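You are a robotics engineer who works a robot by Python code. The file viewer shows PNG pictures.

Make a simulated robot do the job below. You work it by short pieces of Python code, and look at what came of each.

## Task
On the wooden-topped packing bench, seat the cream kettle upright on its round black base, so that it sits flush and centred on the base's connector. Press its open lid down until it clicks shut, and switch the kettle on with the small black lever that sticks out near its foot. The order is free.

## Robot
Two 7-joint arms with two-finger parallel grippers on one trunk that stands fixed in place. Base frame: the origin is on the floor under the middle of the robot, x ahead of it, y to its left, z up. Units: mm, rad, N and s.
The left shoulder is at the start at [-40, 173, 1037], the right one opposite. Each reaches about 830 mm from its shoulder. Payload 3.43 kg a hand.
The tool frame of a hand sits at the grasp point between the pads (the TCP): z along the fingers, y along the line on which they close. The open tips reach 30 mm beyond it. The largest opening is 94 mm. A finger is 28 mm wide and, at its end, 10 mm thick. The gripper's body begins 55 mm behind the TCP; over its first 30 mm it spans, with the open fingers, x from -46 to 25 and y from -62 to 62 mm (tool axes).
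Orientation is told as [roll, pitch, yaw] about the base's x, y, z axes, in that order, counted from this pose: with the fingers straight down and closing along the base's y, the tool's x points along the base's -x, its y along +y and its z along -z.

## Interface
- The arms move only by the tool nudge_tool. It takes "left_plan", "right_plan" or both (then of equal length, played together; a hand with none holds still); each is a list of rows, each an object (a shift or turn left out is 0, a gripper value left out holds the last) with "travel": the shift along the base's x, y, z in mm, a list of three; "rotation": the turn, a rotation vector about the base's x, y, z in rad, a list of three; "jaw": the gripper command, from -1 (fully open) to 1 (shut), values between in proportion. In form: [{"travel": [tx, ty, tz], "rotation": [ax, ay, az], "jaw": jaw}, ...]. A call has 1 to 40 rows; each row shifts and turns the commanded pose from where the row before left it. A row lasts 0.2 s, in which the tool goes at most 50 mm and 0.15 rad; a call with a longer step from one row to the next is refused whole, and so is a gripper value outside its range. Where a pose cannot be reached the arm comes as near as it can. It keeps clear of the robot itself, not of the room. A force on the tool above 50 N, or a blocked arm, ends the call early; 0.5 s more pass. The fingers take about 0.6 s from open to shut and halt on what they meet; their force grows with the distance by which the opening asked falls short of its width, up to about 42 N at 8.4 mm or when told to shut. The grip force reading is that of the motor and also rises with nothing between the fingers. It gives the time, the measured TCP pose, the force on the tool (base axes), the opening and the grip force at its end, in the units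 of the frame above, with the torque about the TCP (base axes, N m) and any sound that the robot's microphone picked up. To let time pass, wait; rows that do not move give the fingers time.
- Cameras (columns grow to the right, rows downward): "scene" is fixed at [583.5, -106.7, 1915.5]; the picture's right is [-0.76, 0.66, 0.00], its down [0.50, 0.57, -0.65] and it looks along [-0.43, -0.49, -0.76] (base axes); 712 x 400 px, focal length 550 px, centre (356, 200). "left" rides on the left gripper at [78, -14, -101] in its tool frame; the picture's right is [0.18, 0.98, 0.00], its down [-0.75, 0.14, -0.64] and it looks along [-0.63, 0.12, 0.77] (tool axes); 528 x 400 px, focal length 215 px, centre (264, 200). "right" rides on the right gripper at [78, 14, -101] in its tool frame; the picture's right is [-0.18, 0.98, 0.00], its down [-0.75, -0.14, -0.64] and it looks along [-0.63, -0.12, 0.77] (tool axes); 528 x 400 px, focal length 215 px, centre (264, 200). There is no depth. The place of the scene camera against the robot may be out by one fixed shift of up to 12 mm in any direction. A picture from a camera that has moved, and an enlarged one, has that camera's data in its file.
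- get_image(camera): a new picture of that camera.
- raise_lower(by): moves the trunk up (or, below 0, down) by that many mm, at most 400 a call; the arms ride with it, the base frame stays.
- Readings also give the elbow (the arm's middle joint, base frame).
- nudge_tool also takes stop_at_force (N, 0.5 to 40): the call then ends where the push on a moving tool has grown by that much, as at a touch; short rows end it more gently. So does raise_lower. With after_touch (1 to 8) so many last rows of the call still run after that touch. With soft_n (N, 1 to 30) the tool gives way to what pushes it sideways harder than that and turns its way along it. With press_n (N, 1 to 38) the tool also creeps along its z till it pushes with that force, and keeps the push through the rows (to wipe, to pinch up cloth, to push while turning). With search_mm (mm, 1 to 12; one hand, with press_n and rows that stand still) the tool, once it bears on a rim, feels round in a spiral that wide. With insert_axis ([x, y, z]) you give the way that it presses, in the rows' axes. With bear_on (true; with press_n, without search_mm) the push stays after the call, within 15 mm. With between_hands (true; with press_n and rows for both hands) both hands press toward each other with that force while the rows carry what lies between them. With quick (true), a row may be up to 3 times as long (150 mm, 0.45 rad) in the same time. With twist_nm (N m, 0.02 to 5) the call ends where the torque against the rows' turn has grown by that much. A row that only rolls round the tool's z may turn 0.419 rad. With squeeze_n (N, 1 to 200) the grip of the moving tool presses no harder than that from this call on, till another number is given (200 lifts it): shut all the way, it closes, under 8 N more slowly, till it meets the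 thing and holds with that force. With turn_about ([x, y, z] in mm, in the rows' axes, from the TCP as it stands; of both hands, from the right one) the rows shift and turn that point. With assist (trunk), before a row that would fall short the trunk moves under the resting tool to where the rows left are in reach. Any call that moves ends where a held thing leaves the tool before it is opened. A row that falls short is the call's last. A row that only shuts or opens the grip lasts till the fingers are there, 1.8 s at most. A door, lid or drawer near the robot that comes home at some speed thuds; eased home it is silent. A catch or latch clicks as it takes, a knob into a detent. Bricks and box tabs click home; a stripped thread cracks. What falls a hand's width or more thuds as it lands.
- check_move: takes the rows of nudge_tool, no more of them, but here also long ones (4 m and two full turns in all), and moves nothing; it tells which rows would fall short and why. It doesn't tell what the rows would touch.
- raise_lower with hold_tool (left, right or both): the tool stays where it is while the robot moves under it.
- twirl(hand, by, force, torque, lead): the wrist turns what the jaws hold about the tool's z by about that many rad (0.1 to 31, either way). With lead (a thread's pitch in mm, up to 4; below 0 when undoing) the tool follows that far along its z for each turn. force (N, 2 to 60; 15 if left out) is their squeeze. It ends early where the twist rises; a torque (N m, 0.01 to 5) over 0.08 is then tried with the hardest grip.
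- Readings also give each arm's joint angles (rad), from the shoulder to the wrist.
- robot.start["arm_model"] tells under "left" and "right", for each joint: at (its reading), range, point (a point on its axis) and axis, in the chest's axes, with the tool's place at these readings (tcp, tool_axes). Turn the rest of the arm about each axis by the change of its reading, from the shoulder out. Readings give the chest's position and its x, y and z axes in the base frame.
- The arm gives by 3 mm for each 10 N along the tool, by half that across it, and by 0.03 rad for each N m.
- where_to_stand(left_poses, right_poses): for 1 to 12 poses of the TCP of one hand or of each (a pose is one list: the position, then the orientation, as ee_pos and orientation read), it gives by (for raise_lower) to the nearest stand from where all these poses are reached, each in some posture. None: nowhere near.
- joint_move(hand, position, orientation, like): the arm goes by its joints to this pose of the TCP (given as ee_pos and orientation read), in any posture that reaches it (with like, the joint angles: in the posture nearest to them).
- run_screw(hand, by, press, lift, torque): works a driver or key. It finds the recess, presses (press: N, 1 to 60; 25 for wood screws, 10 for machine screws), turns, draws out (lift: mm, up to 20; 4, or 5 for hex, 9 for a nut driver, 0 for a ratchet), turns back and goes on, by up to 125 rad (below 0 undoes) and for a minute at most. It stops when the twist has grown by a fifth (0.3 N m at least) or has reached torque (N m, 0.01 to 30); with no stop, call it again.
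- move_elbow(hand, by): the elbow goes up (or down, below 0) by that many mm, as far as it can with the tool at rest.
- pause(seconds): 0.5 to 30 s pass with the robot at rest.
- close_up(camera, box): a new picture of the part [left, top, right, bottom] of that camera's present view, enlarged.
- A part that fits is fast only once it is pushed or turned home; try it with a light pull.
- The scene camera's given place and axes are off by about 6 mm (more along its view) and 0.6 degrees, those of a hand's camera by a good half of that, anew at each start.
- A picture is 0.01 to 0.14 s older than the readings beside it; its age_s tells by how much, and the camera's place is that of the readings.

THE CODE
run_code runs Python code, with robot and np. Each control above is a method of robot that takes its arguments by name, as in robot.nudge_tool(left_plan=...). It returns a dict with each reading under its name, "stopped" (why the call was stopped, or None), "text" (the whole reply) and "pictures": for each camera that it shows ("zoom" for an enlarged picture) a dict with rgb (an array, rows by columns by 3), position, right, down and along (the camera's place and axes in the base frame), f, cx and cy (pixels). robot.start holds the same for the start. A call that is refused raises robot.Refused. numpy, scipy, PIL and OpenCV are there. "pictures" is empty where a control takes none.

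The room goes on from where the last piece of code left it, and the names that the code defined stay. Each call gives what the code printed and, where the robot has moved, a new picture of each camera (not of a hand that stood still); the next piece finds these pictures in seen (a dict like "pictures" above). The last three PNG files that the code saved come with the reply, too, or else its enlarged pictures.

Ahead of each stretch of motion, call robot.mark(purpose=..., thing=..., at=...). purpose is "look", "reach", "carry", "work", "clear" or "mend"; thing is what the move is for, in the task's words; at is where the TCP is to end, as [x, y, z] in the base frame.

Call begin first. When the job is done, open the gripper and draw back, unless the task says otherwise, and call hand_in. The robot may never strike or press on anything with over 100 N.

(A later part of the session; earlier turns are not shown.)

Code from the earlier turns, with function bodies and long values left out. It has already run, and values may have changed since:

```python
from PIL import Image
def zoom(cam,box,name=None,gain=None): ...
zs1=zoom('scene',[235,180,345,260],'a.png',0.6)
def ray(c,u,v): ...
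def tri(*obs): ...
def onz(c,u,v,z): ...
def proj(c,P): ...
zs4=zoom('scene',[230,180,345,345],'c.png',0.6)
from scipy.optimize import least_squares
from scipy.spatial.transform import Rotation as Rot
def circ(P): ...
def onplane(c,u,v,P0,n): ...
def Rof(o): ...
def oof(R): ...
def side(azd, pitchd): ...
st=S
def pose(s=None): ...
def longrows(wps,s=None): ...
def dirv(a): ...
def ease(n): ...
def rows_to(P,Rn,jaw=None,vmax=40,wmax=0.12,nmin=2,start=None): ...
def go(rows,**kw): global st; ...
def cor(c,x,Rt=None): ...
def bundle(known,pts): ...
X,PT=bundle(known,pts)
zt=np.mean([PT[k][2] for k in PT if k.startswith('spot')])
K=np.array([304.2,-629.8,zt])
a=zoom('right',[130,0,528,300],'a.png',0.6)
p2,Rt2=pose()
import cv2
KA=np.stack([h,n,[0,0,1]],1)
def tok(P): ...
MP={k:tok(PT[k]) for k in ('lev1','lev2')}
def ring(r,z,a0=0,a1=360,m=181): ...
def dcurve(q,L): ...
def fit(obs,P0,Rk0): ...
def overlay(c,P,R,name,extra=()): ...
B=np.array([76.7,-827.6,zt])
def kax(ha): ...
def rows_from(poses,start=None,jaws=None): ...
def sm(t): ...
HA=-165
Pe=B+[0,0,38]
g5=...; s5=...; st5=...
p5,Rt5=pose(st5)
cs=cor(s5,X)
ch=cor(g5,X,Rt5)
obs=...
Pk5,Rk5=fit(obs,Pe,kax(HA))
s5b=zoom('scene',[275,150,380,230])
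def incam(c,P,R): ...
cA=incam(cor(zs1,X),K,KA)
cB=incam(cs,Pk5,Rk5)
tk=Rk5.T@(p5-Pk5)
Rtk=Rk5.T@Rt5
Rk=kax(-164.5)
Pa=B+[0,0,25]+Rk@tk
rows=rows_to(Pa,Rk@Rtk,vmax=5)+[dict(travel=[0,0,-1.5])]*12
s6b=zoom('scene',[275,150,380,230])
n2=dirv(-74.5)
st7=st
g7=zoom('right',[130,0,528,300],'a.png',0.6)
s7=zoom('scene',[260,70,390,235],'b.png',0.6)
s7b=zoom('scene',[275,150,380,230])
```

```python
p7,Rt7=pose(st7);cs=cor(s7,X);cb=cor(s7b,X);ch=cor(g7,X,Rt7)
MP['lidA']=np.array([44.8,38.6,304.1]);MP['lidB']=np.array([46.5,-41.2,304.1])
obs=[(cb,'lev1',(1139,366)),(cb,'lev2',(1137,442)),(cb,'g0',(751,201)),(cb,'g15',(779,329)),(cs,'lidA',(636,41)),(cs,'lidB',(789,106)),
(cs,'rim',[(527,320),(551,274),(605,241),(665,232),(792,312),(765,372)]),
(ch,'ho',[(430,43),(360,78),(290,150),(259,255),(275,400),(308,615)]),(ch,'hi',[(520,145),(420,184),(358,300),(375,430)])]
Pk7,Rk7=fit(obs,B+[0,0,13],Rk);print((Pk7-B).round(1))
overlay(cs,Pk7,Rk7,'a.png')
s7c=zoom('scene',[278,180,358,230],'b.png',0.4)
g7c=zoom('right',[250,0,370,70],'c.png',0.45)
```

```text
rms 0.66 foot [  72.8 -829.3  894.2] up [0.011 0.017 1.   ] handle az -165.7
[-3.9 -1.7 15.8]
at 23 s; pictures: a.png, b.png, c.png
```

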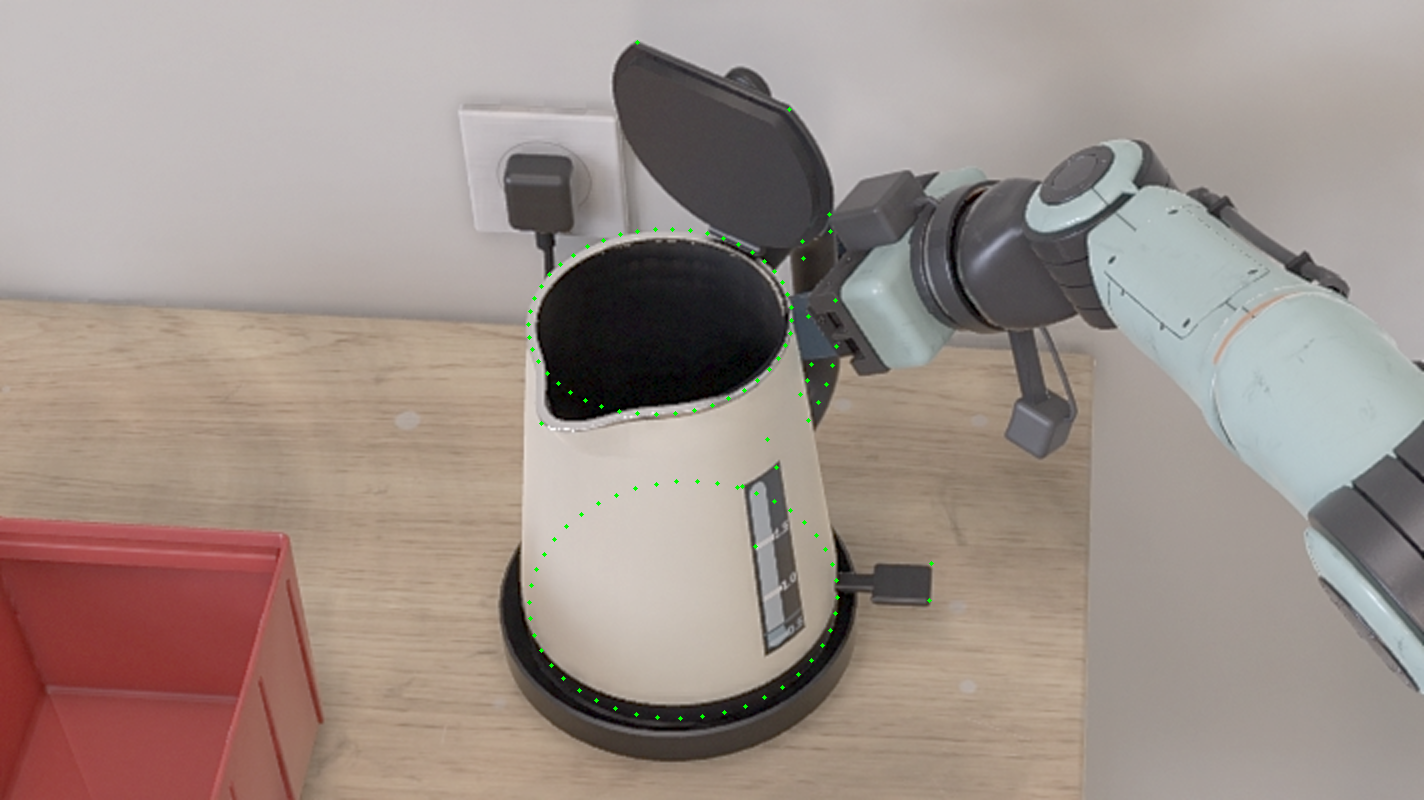

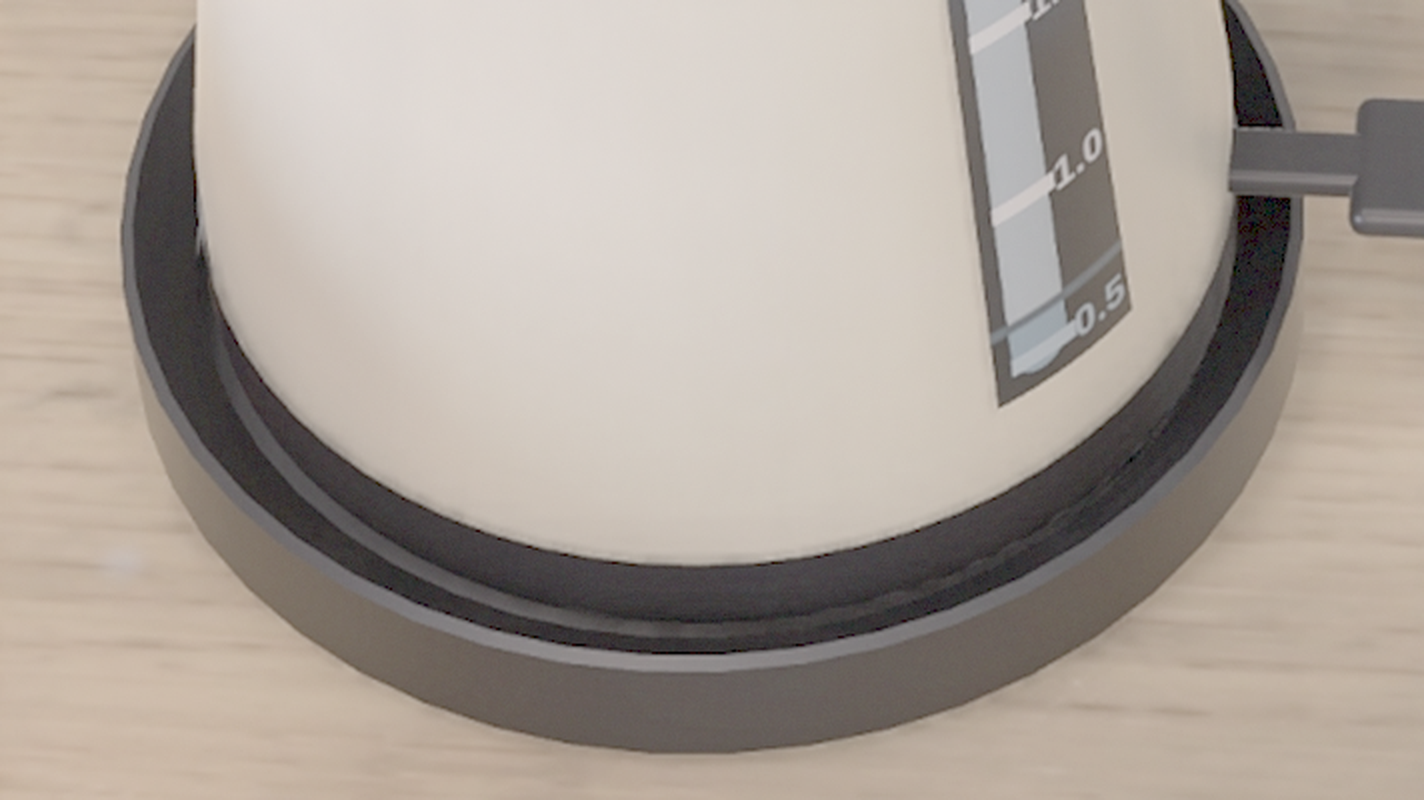

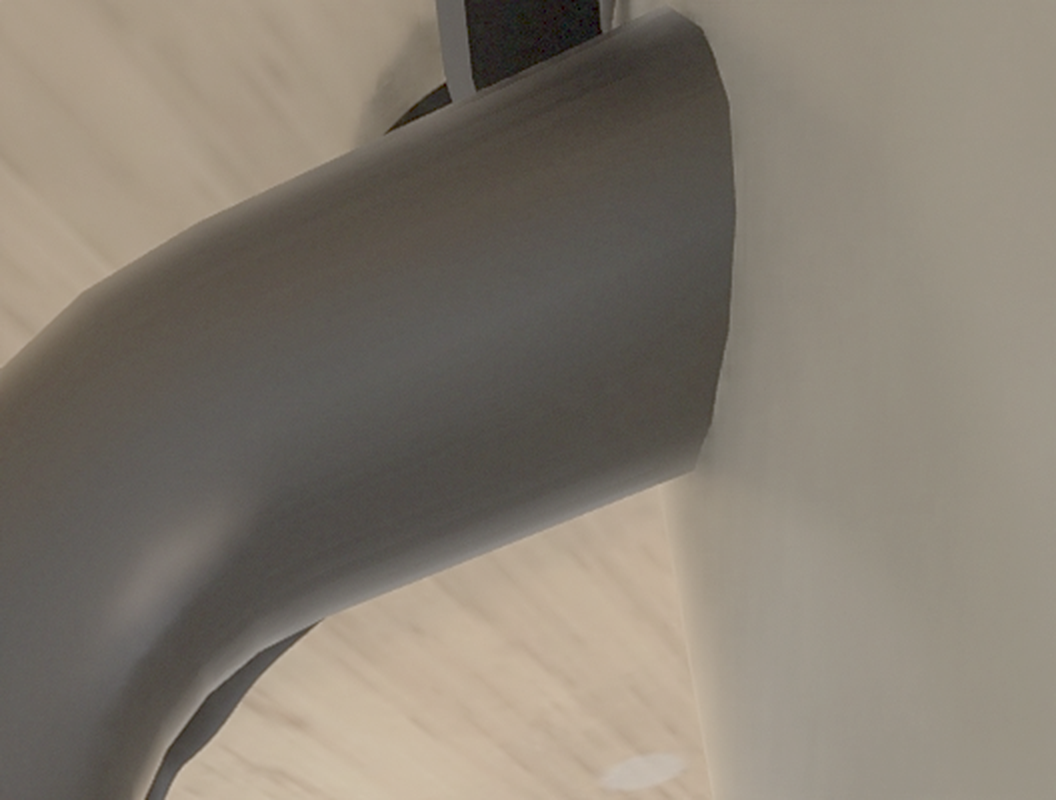

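```python
from scipy.ndimage import map_coordinates,gaussian_filter
def edges(c,W,sign,rad=5,gam=0.6):
    # sign +1: brighter outward (away from curve's image centre)
    g=gaussian_filter((c['rgb'].astype(float).mean(2)/255)**gam,0.7);Q=proj(c,W);T=np.gradient(Q,axis=0);out=[]
    cen=np.mean(Q,0)
    for q,t in zip(Q,T):
        nn=np.array([t[1],-t[0]]);nn/=np.linalg.norm(nn)
        nn=-nn
        s=np.arange(-rad,rad+.01,.1);xy=q+s[:,None]*nn
        if xy.min()<1 or xy[:,0].max()>g.shape[1]-2 or xy[:,1].max()>g.shape[0]-2: continue
        v=np.gradient(map_coordinates(g,[xy[:,1]-.5,xy[:,0]-.5],order=3))*sign;i=v.argmax()
        if 0<i<len(s)-1: out.append(xy[i])
    return np.array(out)
def show(c,Ls,name):
    im=cv2.resize((255*(c['rgb']/255.)**0.5).astype(np.uint8),None,fx=2,fy=2,interpolation=cv2.INTER_CUBIC)
    for L in Ls:
        for q in L*2: cv2.circle(im,(int(q[0]),int(q[1])),2,(0,255,0),-1)
    Image.fromarray(im).save(name)
def cfix(c,L,z,r):
    P=np.array([onz(c,*q,z)[:2] for q in L]);s=least_squares(lambda x:np.linalg.norm(P-x,axis=1)-r,circ(P)[0],loss='soft_l1',f_scale=.3);return s.x
c0=cor(zs4,X);c7=cor(s7,X);c7c=cor(s7c,X)
e0=edges(c0,K+ring(78,10,-5,125,30),-1);e7=edges(c7c,Pk7+ring(78,10,-10,120,30),-1,10)
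print('band0',circ([onz(c0,*q,zt+10) for q in e0])[:2],'band7',circ([onz(c7c,*q,zt+25) for q in e7])[:2])
# rim: inner edge on the sides, away from spout and hinge
def rimE(c,P,R,segs): return np.vstack([edges(c,P+ring(55.5,194,a0,a1,14)@R.T,1,4) for a0,a1 in segs])
q0=rimE(c0,K,KA,[(30,140),(220,330)]);q7=rimE(c7,Pk7,Rk7,[(30,140),(220,330)])
f0=cfix(c0,e0,zt+10,78);f7=cfix(c7c,e7,zt+25,78)
for H in (188,190,192,194,196):
    a0=circ([onz(c0,*q,zt+H) for q in q0]);a7=circ([onz(c7,*q,zt+15+H) for q in q7])
    print(H,'start',(a0[0]-f0).round(1),a0[1],'now',(a7[0]-f7).round(1),a7[1],np.abs(a0[2]).max(),np.abs(a7[2]).max())
eb=edges(c7c,B+ring(90.5,0,-10,120,30),1,8);print('base',circ([onz(c7c,*q,zt) for q in eb])[:2],'foot-base',f7-cfix(c7c,eb,zt,90.5))
show(c0,[e0,q0],'a.png');show(c7,[q7],'b.png');show(c7c,[e7,eb],'c.png')
```

```text
band0 (array([ 302.4, -632.2]), np.float64(79.5)) band7 (array([  72.7, -831. ]), np.float64(79.5))
188 start [-2.1 -2.3] 55.9 now [-4.1 -2.2] 56.7 1.2 2.5
190 start [-1.4 -1. ] 55.7 now [-2.9 -0.4] 56.5 1.2 2.5
192 start [-0.7  0.2] 55.6 now [-1.7  1.3] 56.4 1.2 2.5
194 start [-0.1  1.5] 55.5 now [-0.5  3.1] 56.3 1.2 2.5
196 start [0.6 2.8] 55.3 now [0.7 4.8] 56.1 1.2 2.5
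base (array([  76.5, -828.1]), np.float64(90.7)) foot-base [-2.91980784 -1.63747168]
at 23 s; pictures: a.png, b.png, c.png
```

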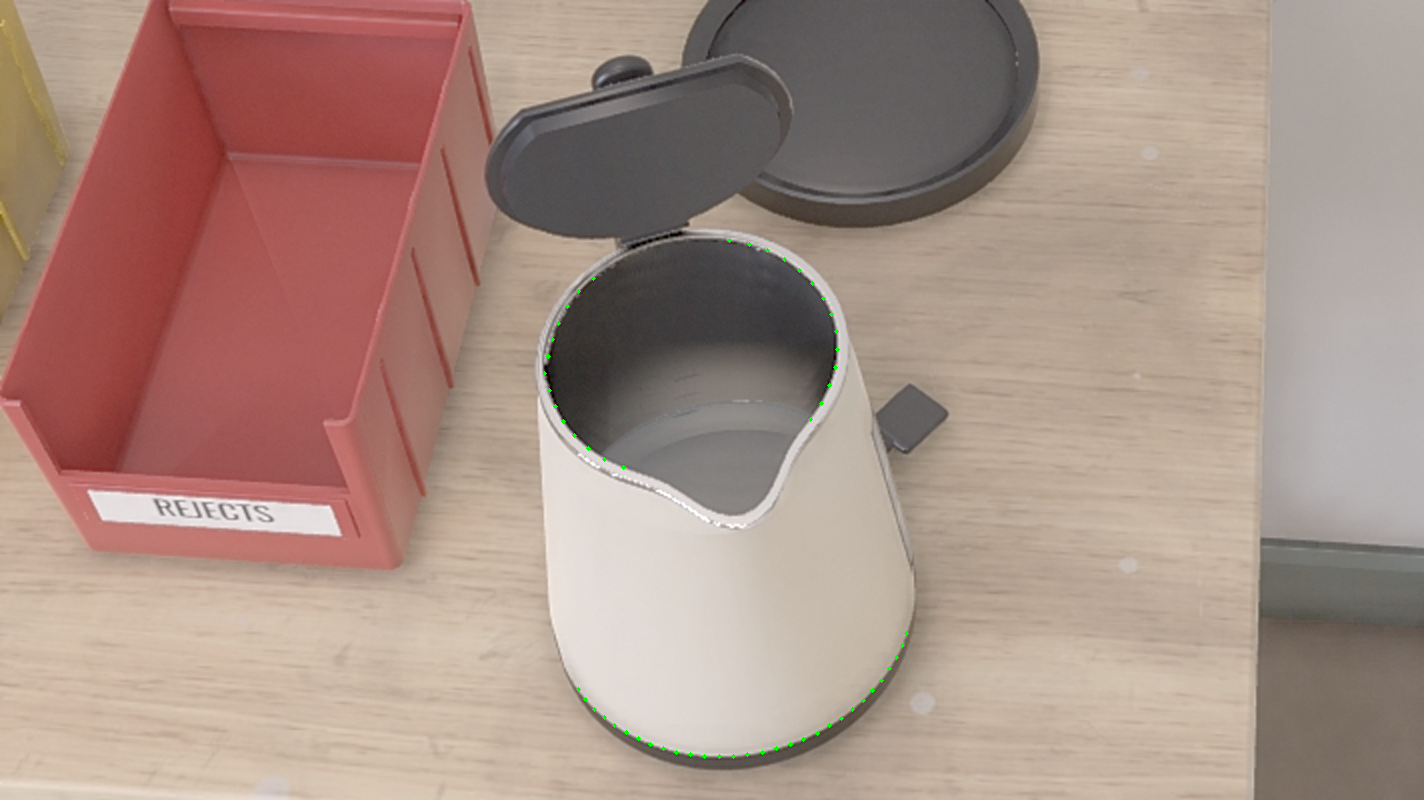

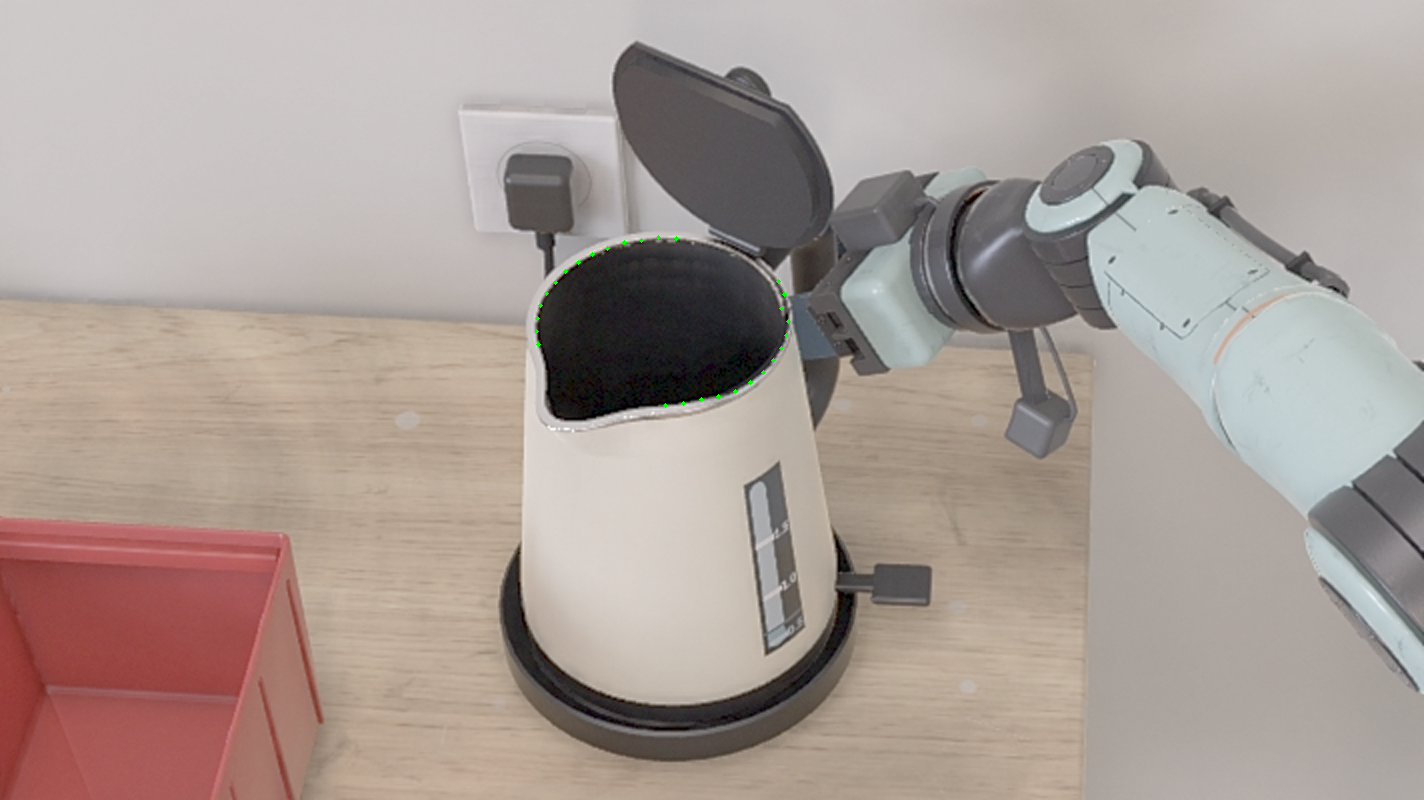

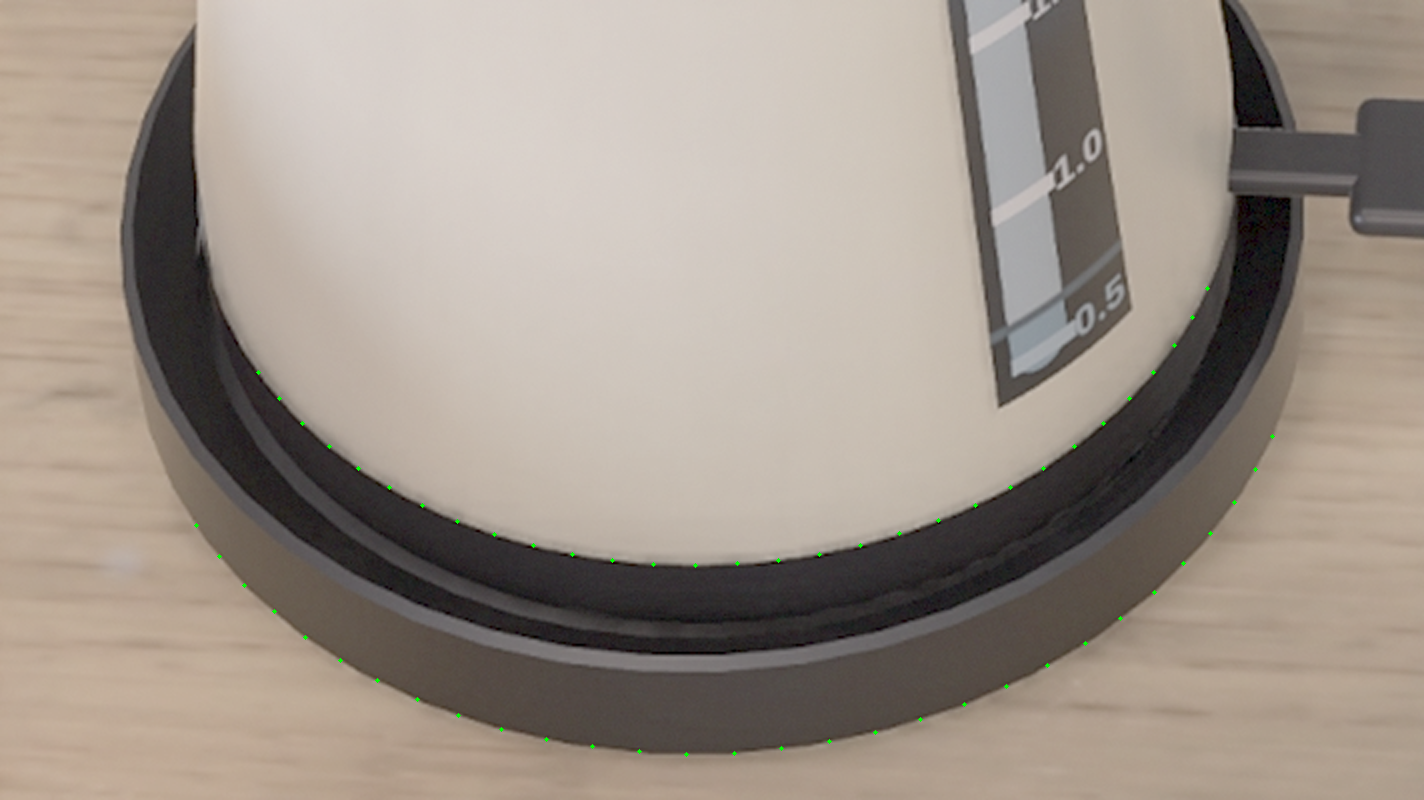

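```python
def dens(L,m):
    d=np.r_[0,np.cumsum(np.linalg.norm(np.diff(L,axis=0),axis=1))];t=np.linspace(0,d[-1],m);return np.stack([np.interp(t,d,L[:,i]) for i in range(3)],1)
c2=cor(a,X,Rt2);c7h=cor(g7,X,Rt7);K7=np.array([73.7,-829.2,zt+14.5]);KA7=kax(-165.5)
segs=dict(outer=(np.array([[135.3,0,75],[134.9,0,100],[132.3,0,144]]),1),inner=(np.array([[112.8,0,88],[112,0,107]]),-1),
 body=(np.array([[73.5,0,60],[66,0,125]]),-1),lowtop=(np.array([[80,0,51.4],[100,0,57]]),-1),lowbot=(np.array([[100,0,31],[110,0,34]]),1))
for nm,c,P,R in (('start',c2,K,KA),('now',c7h,K7,KA7)):
    Es=[]
    for k,(L,sg) in segs.items():
        best=None
        for sgn in (1,-1):
            E=edges(c,P+dens(L,25)@R.T,sgn,7)
            if len(E)<8: continue
            Q=np.array([R.T@(onplane(c,*q,P,R[:,1])-P) for q in E])
            i,j=(0,2) if k.startswith('low') else (2,0);m=L[:,i].mean()
            f=np.polyfit(Q[:,i]-m,Q[:,j],1);sd=np.std(np.polyval(f,Q[:,i]-m)-Q[:,j])
            if best is None or sd<best[0]: best=(sd,f,E)
        if best: print(nm,k,'slope %.4f at %.2f sd %.2f n %d'%(best[1][0],best[1][1],best[0],len(best[2])));Es.append(best[2])
    show(c,Es,'a.png' if nm=='start' else 'b.png')
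s7d=zoom('scene',[275,110,355,165],'c.png',0.6)
```

```text
start outer slope -0.0420 at 133.89 sd 0.18 n 25
start inner slope -0.0756 at 112.78 sd 0.07 n 25
start body slope -0.1204 at 72.10 sd 0.24 n 25
start lowtop slope 0.2572 at 52.42 sd 0.03 n 25
start lowbot slope 0.3601 at 31.07 sd 0.11 n 25
now outer slope -0.0402 at 134.27 sd 0.08 n 25
now inner slope -0.0970 at 111.68 sd 0.37 n 23
now body slope -0.1152 at 72.57 sd 0.07 n 9
now lowtop slope 0.2606 at 56.61 sd 0.03 n 25
now lowbot slope 0.3432 at 34.19 sd 0.08 n 25
at 23 s; pictures: a.png, b.png, c.png
```

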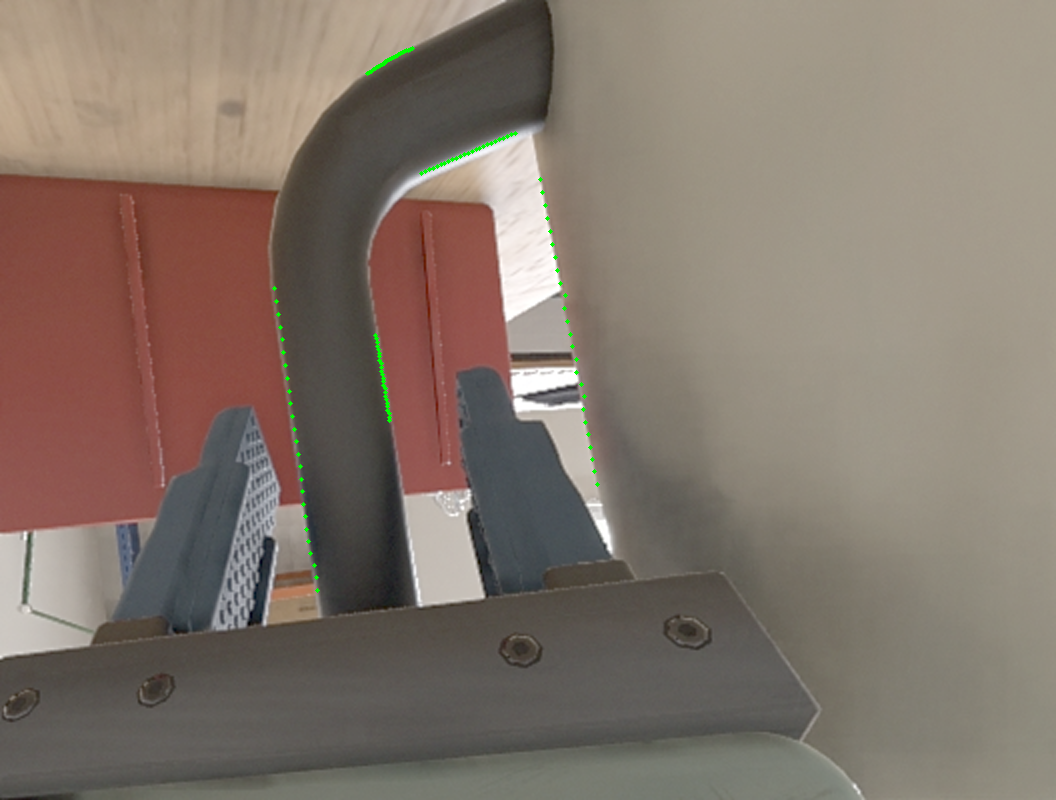

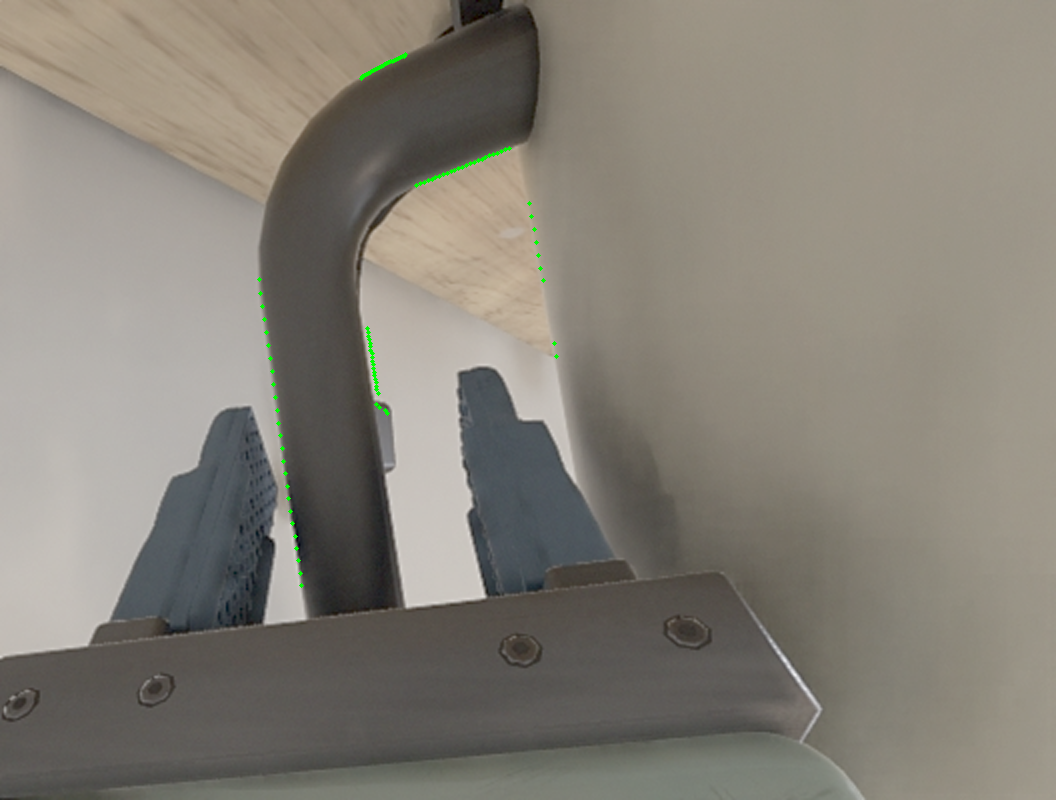

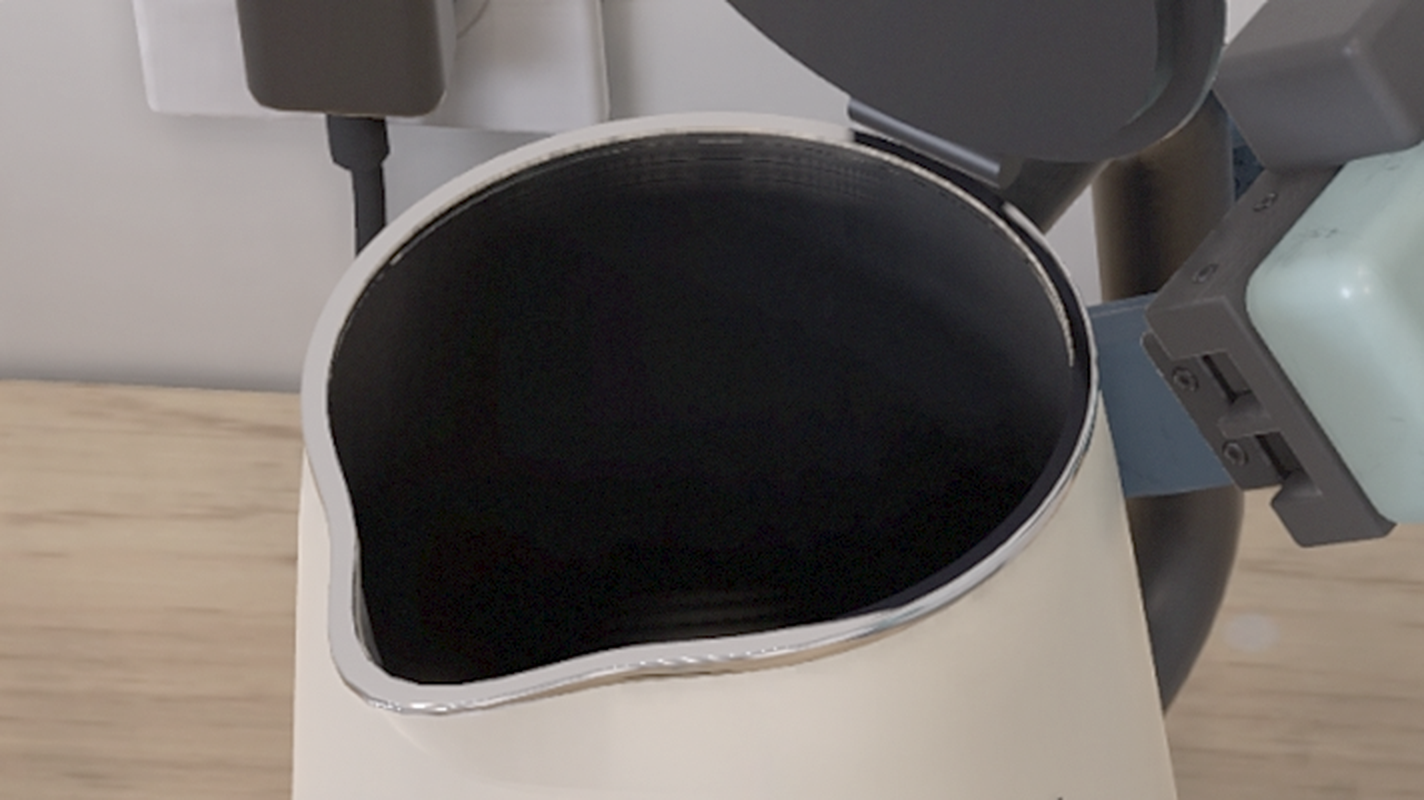

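```python
K7=np.array([74.4,-828.4,zt+16]);KA7=kax(-165.5)
def kw(p): return K7+KA7@np.array(p,float)
def wk(P): return KA7.T@(np.array(P)-K7)
def bez(C,t):
    C=[np.array(c,float) for c in C]
    while len(C)>1: C=[a_*(1-t)+b_*t for a_,b_ in zip(C[:-1],C[1:])]
    return C[0]
def slerp(Ra,Rb,s): return Rot.from_rotvec(s*Rot.from_matrix(Rb@Ra.T).as_rotvec()).as_matrix()@Ra
Rl=side(-75.5,55);CT=np.array([14,10,30.])
def lidpt(al,s=82,e=4,y=-39):
    al=np.radians(al);return np.array([59.7-s*np.cos(al)+e*np.sin(al),y,198.5+s*np.sin(al)+e*np.cos(al)])
Pl=kw(lidpt(82,e=24))-Rl@CT
p,R=pose();k0=wk(p);N=15;poses=[];jaws=[]
C=[k0,k0+[3,-95,62],[120,-85,270],wk(Pl)]
for i in range(1,N+1):
    s=sm(i/N);q=bez(C,s);poses.append((kw(q),slerp(R,Rl,sm((s-.25)/.75))));jaws.append(1.0 if s>0.45 else None);print(q.round(0),jaws[-1])
arc=[(kw(lidpt(al))-Rl@CT,Rl) for al in range(80,-10,-10)]
r=robot.check_move(right_plan=rows_from(poses+arc));print(r['text'])
if 'every row' in r['text']:
    robot.mark(purpose='reach',thing='kettle lid',at=Pl.round(0).tolist())
    go(rows_from(poses,jaws=jaws));st8=st
    g8=zoom('right',[190,0,460,205],'a.png',0.55);s8=zoom('scene',[260,50,390,235],'b.png',0.6)
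```

```text
[117.  -4. 126.] None
[117. -13. 133.] None
[117. -26. 144.] None
[118. -41. 158.] None
[118. -54. 175.] None
[117. -65. 195.] None
[116. -71. 215.] 1.0
[113. -74. 236.] 1.0
[109. -73. 256.] 1.0
[104. -69. 273.] 1.0
[ 99. -63. 288.] 1.0
[ 93. -56. 300.] 1.0
[ 87. -50. 309.] 1.0
[ 83. -46. 314.] 1.0
[ 82. -45. 316.] 1.0
every row is in reach
t: 26.8
right_ee_pos: [-16.2, -806.5, 1210.2]
right_orientation: [-0.003, -0.611, -1.319]
right_wrist_force: [-0.2, -0.8, -0.4]
right_torque: [-0.03, 0.0, -0.02]
right_grip_width: 0.0
right_grip_force: 32.4
right_joint angles: [1.396, 0.485, -0.881, 0.463, 0.977, 1.419, -0.419]
right_elbow: [-14.0, -429.2, 1238.0]
right joints allow a turn about the tool's z of: [3.316, -2.618]
trunk travel left (down, up): [-312.0, 23.0]
chest position: [-69.4, -0.1, 1041.9]
chest axes: [[0.9942, 0.0, -0.1072], [0.0, 1.0, 0.0], [0.1072, 0.0, 0.9942]]
at 27 s; pictures: scene, right, a.png, b.png
```

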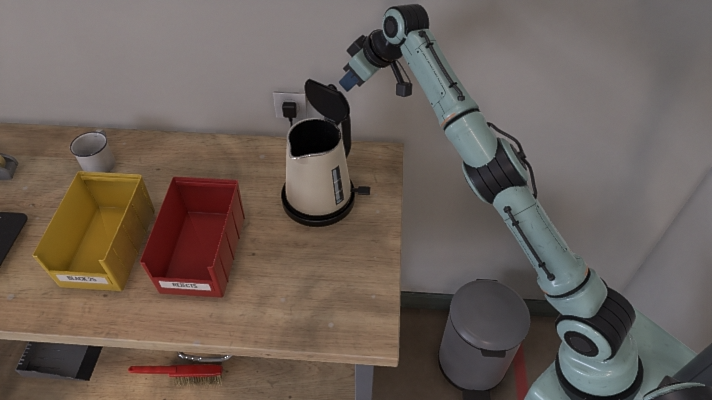

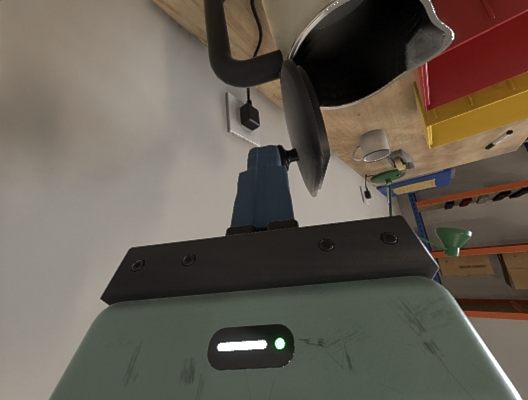

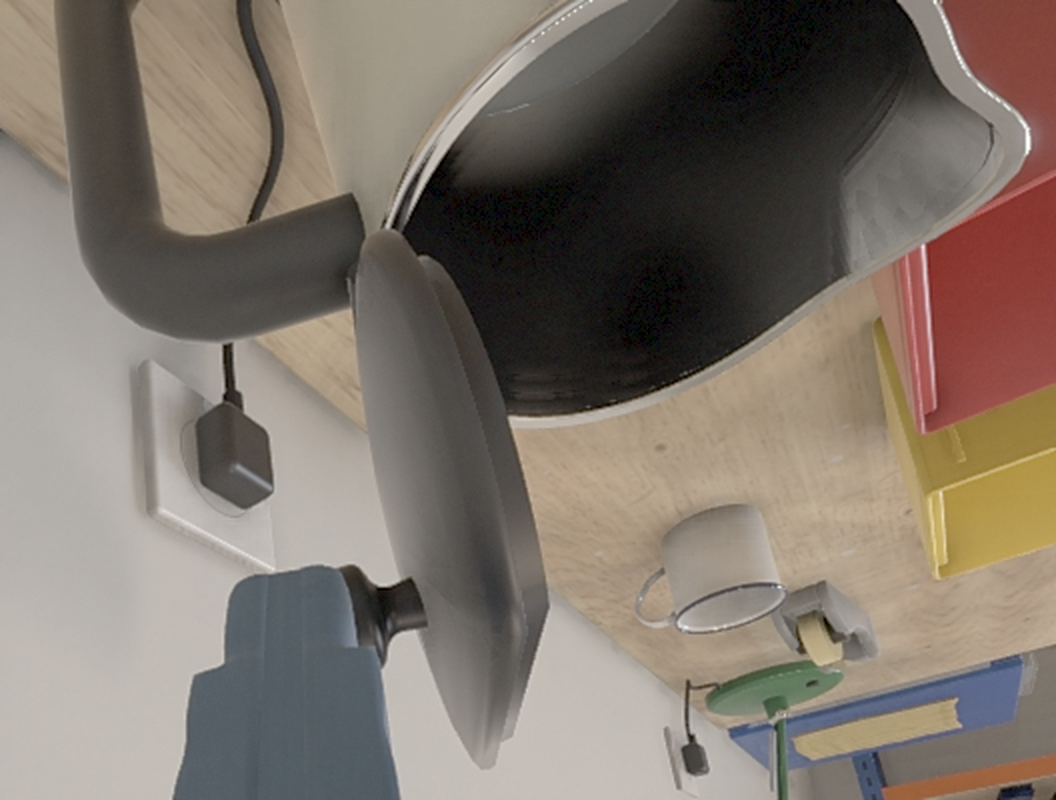

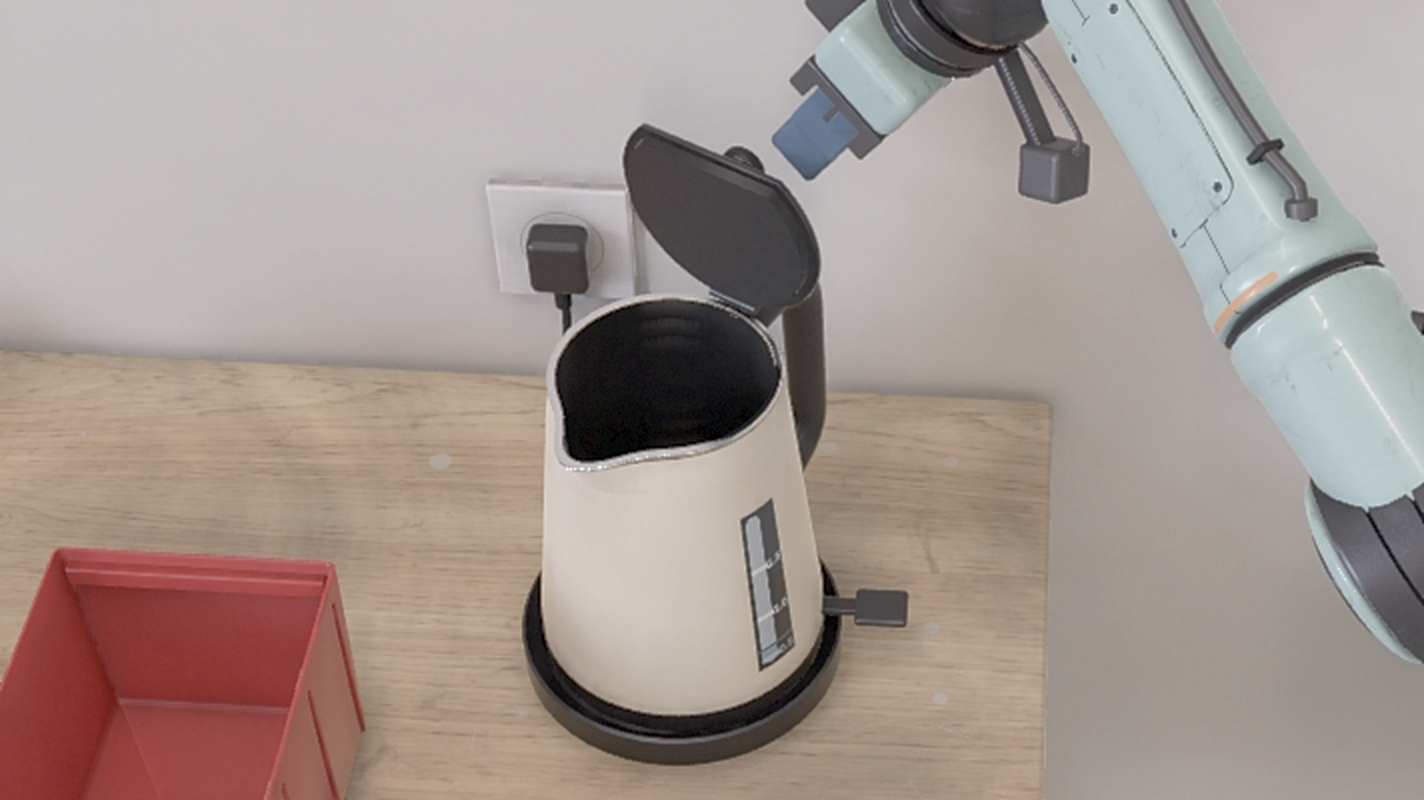

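```python
poses=[(kw(lidpt(82,e=e))-Rl@CT,Rl) for e in (20,15,10,5)]+[(kw(lidpt(al,e=5))-Rl@CT,Rl) for al in np.linspace(78.6,20,18)]
robot.mark(purpose='work',thing='kettle lid',at=poses[-1][0].round(0).tolist())
go(rows_from(poses),stop_at_force=5);st9=st
print('tip',wk(pose()[0]+pose()[1]@CT).round(1))
g9=zoom('right',[100,0,460,270],'a.png',0.55);s9=zoom('scene',[260,50,390,235],'b.png',0.6)
```

```text
t: 31.7
right_ee_pos: [68.9, -781.9, 1158.8]
right_orientation: [0.006, -0.606, -1.323]
right_wrist_force: [-0.5, 0.3, -0.3]
right_torque: [0.02, -0.02, 0.01]
right_grip_width: 0.0
right_grip_force: 32.4
right_joint angles: [0.799, 0.304, -0.986, 0.991, 0.625, 1.054, -0.375]
right_elbow: [44.7, -375.1, 1279.5]
right joints allow a turn about the tool's z of: [3.491, -2.793]
trunk travel left (down, up): [-312.0, 23.0]
chest position: [-69.3, -0.1, 1041.9]
chest axes: [[0.9942, 0.0, -0.1073], [0.0, 1.0, 0.0], [0.1073, 0.0, 0.9942]]
heard: click
tip [-16.5 -40.8 231.8]
at 32 s; pictures: scene, right, a.png, b.png
```

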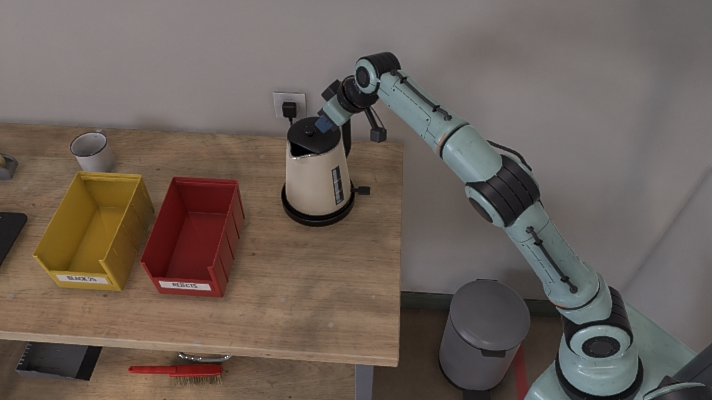

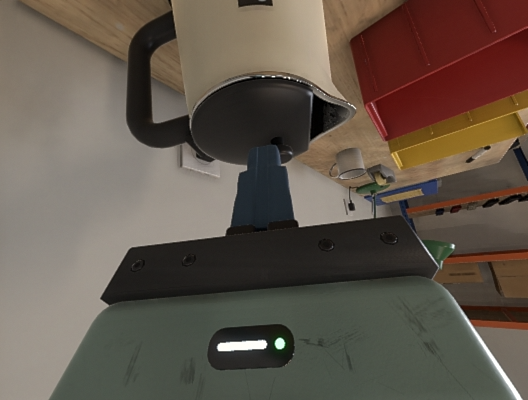

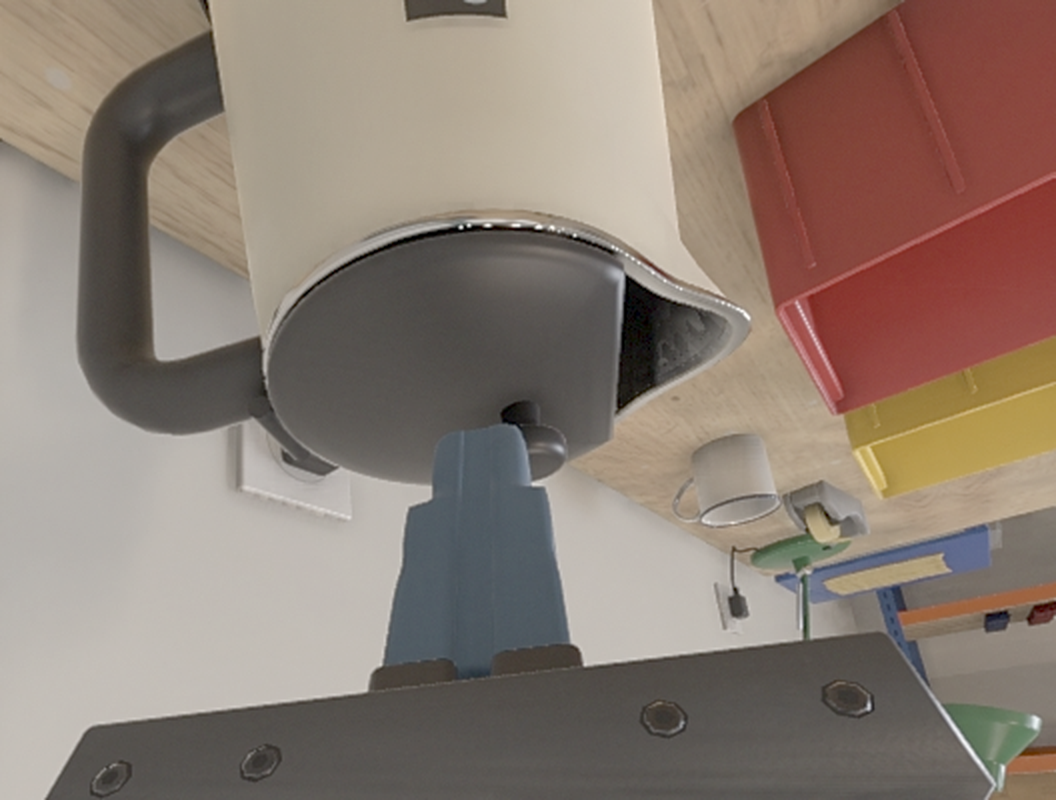

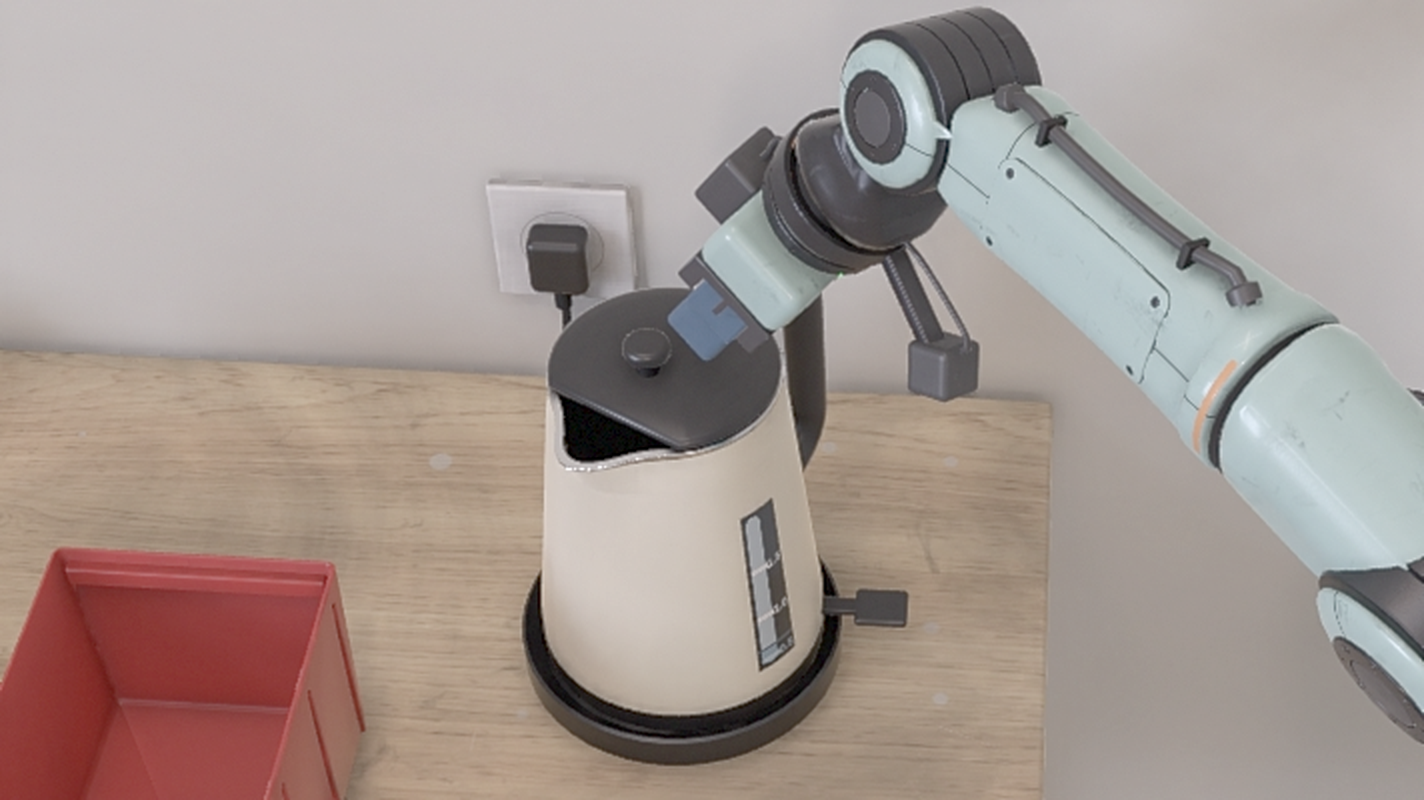

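```python
p9,Rt9=pose(st9)
ch=cor(g9,X,Rt9);cs=cor(s9,X)
for k,q1,q2 in [('lidB',(622,264),(687,448)),('lidA',(613,436),(551,384)),('knob',(531,452),(646,348)),('spout',(751,318),(563,464))]:
    P,e=tri((ch,q1[0]/2,q1[1]/2),(cs,q2[0]/2,q2[1]/2));print(k,wk(P).round(1),e)
zoom('right',[240,50,360,130],'a.png',0.55);zoom('scene',[280,115,350,165],'b.png',0.6);
```

```text
lidB [-42.9 -47.6 200.4] [0.1, 0.1]
lidA [-45.1  35.9 199.8] [0.1, 0.1]
knob [-15.9  -3.2 221.1] [1.0, 1.0]
spout [-82.7  -2.5 192.7] [2.9, 2.9]
at 32 s; pictures: a.png, b.png
```

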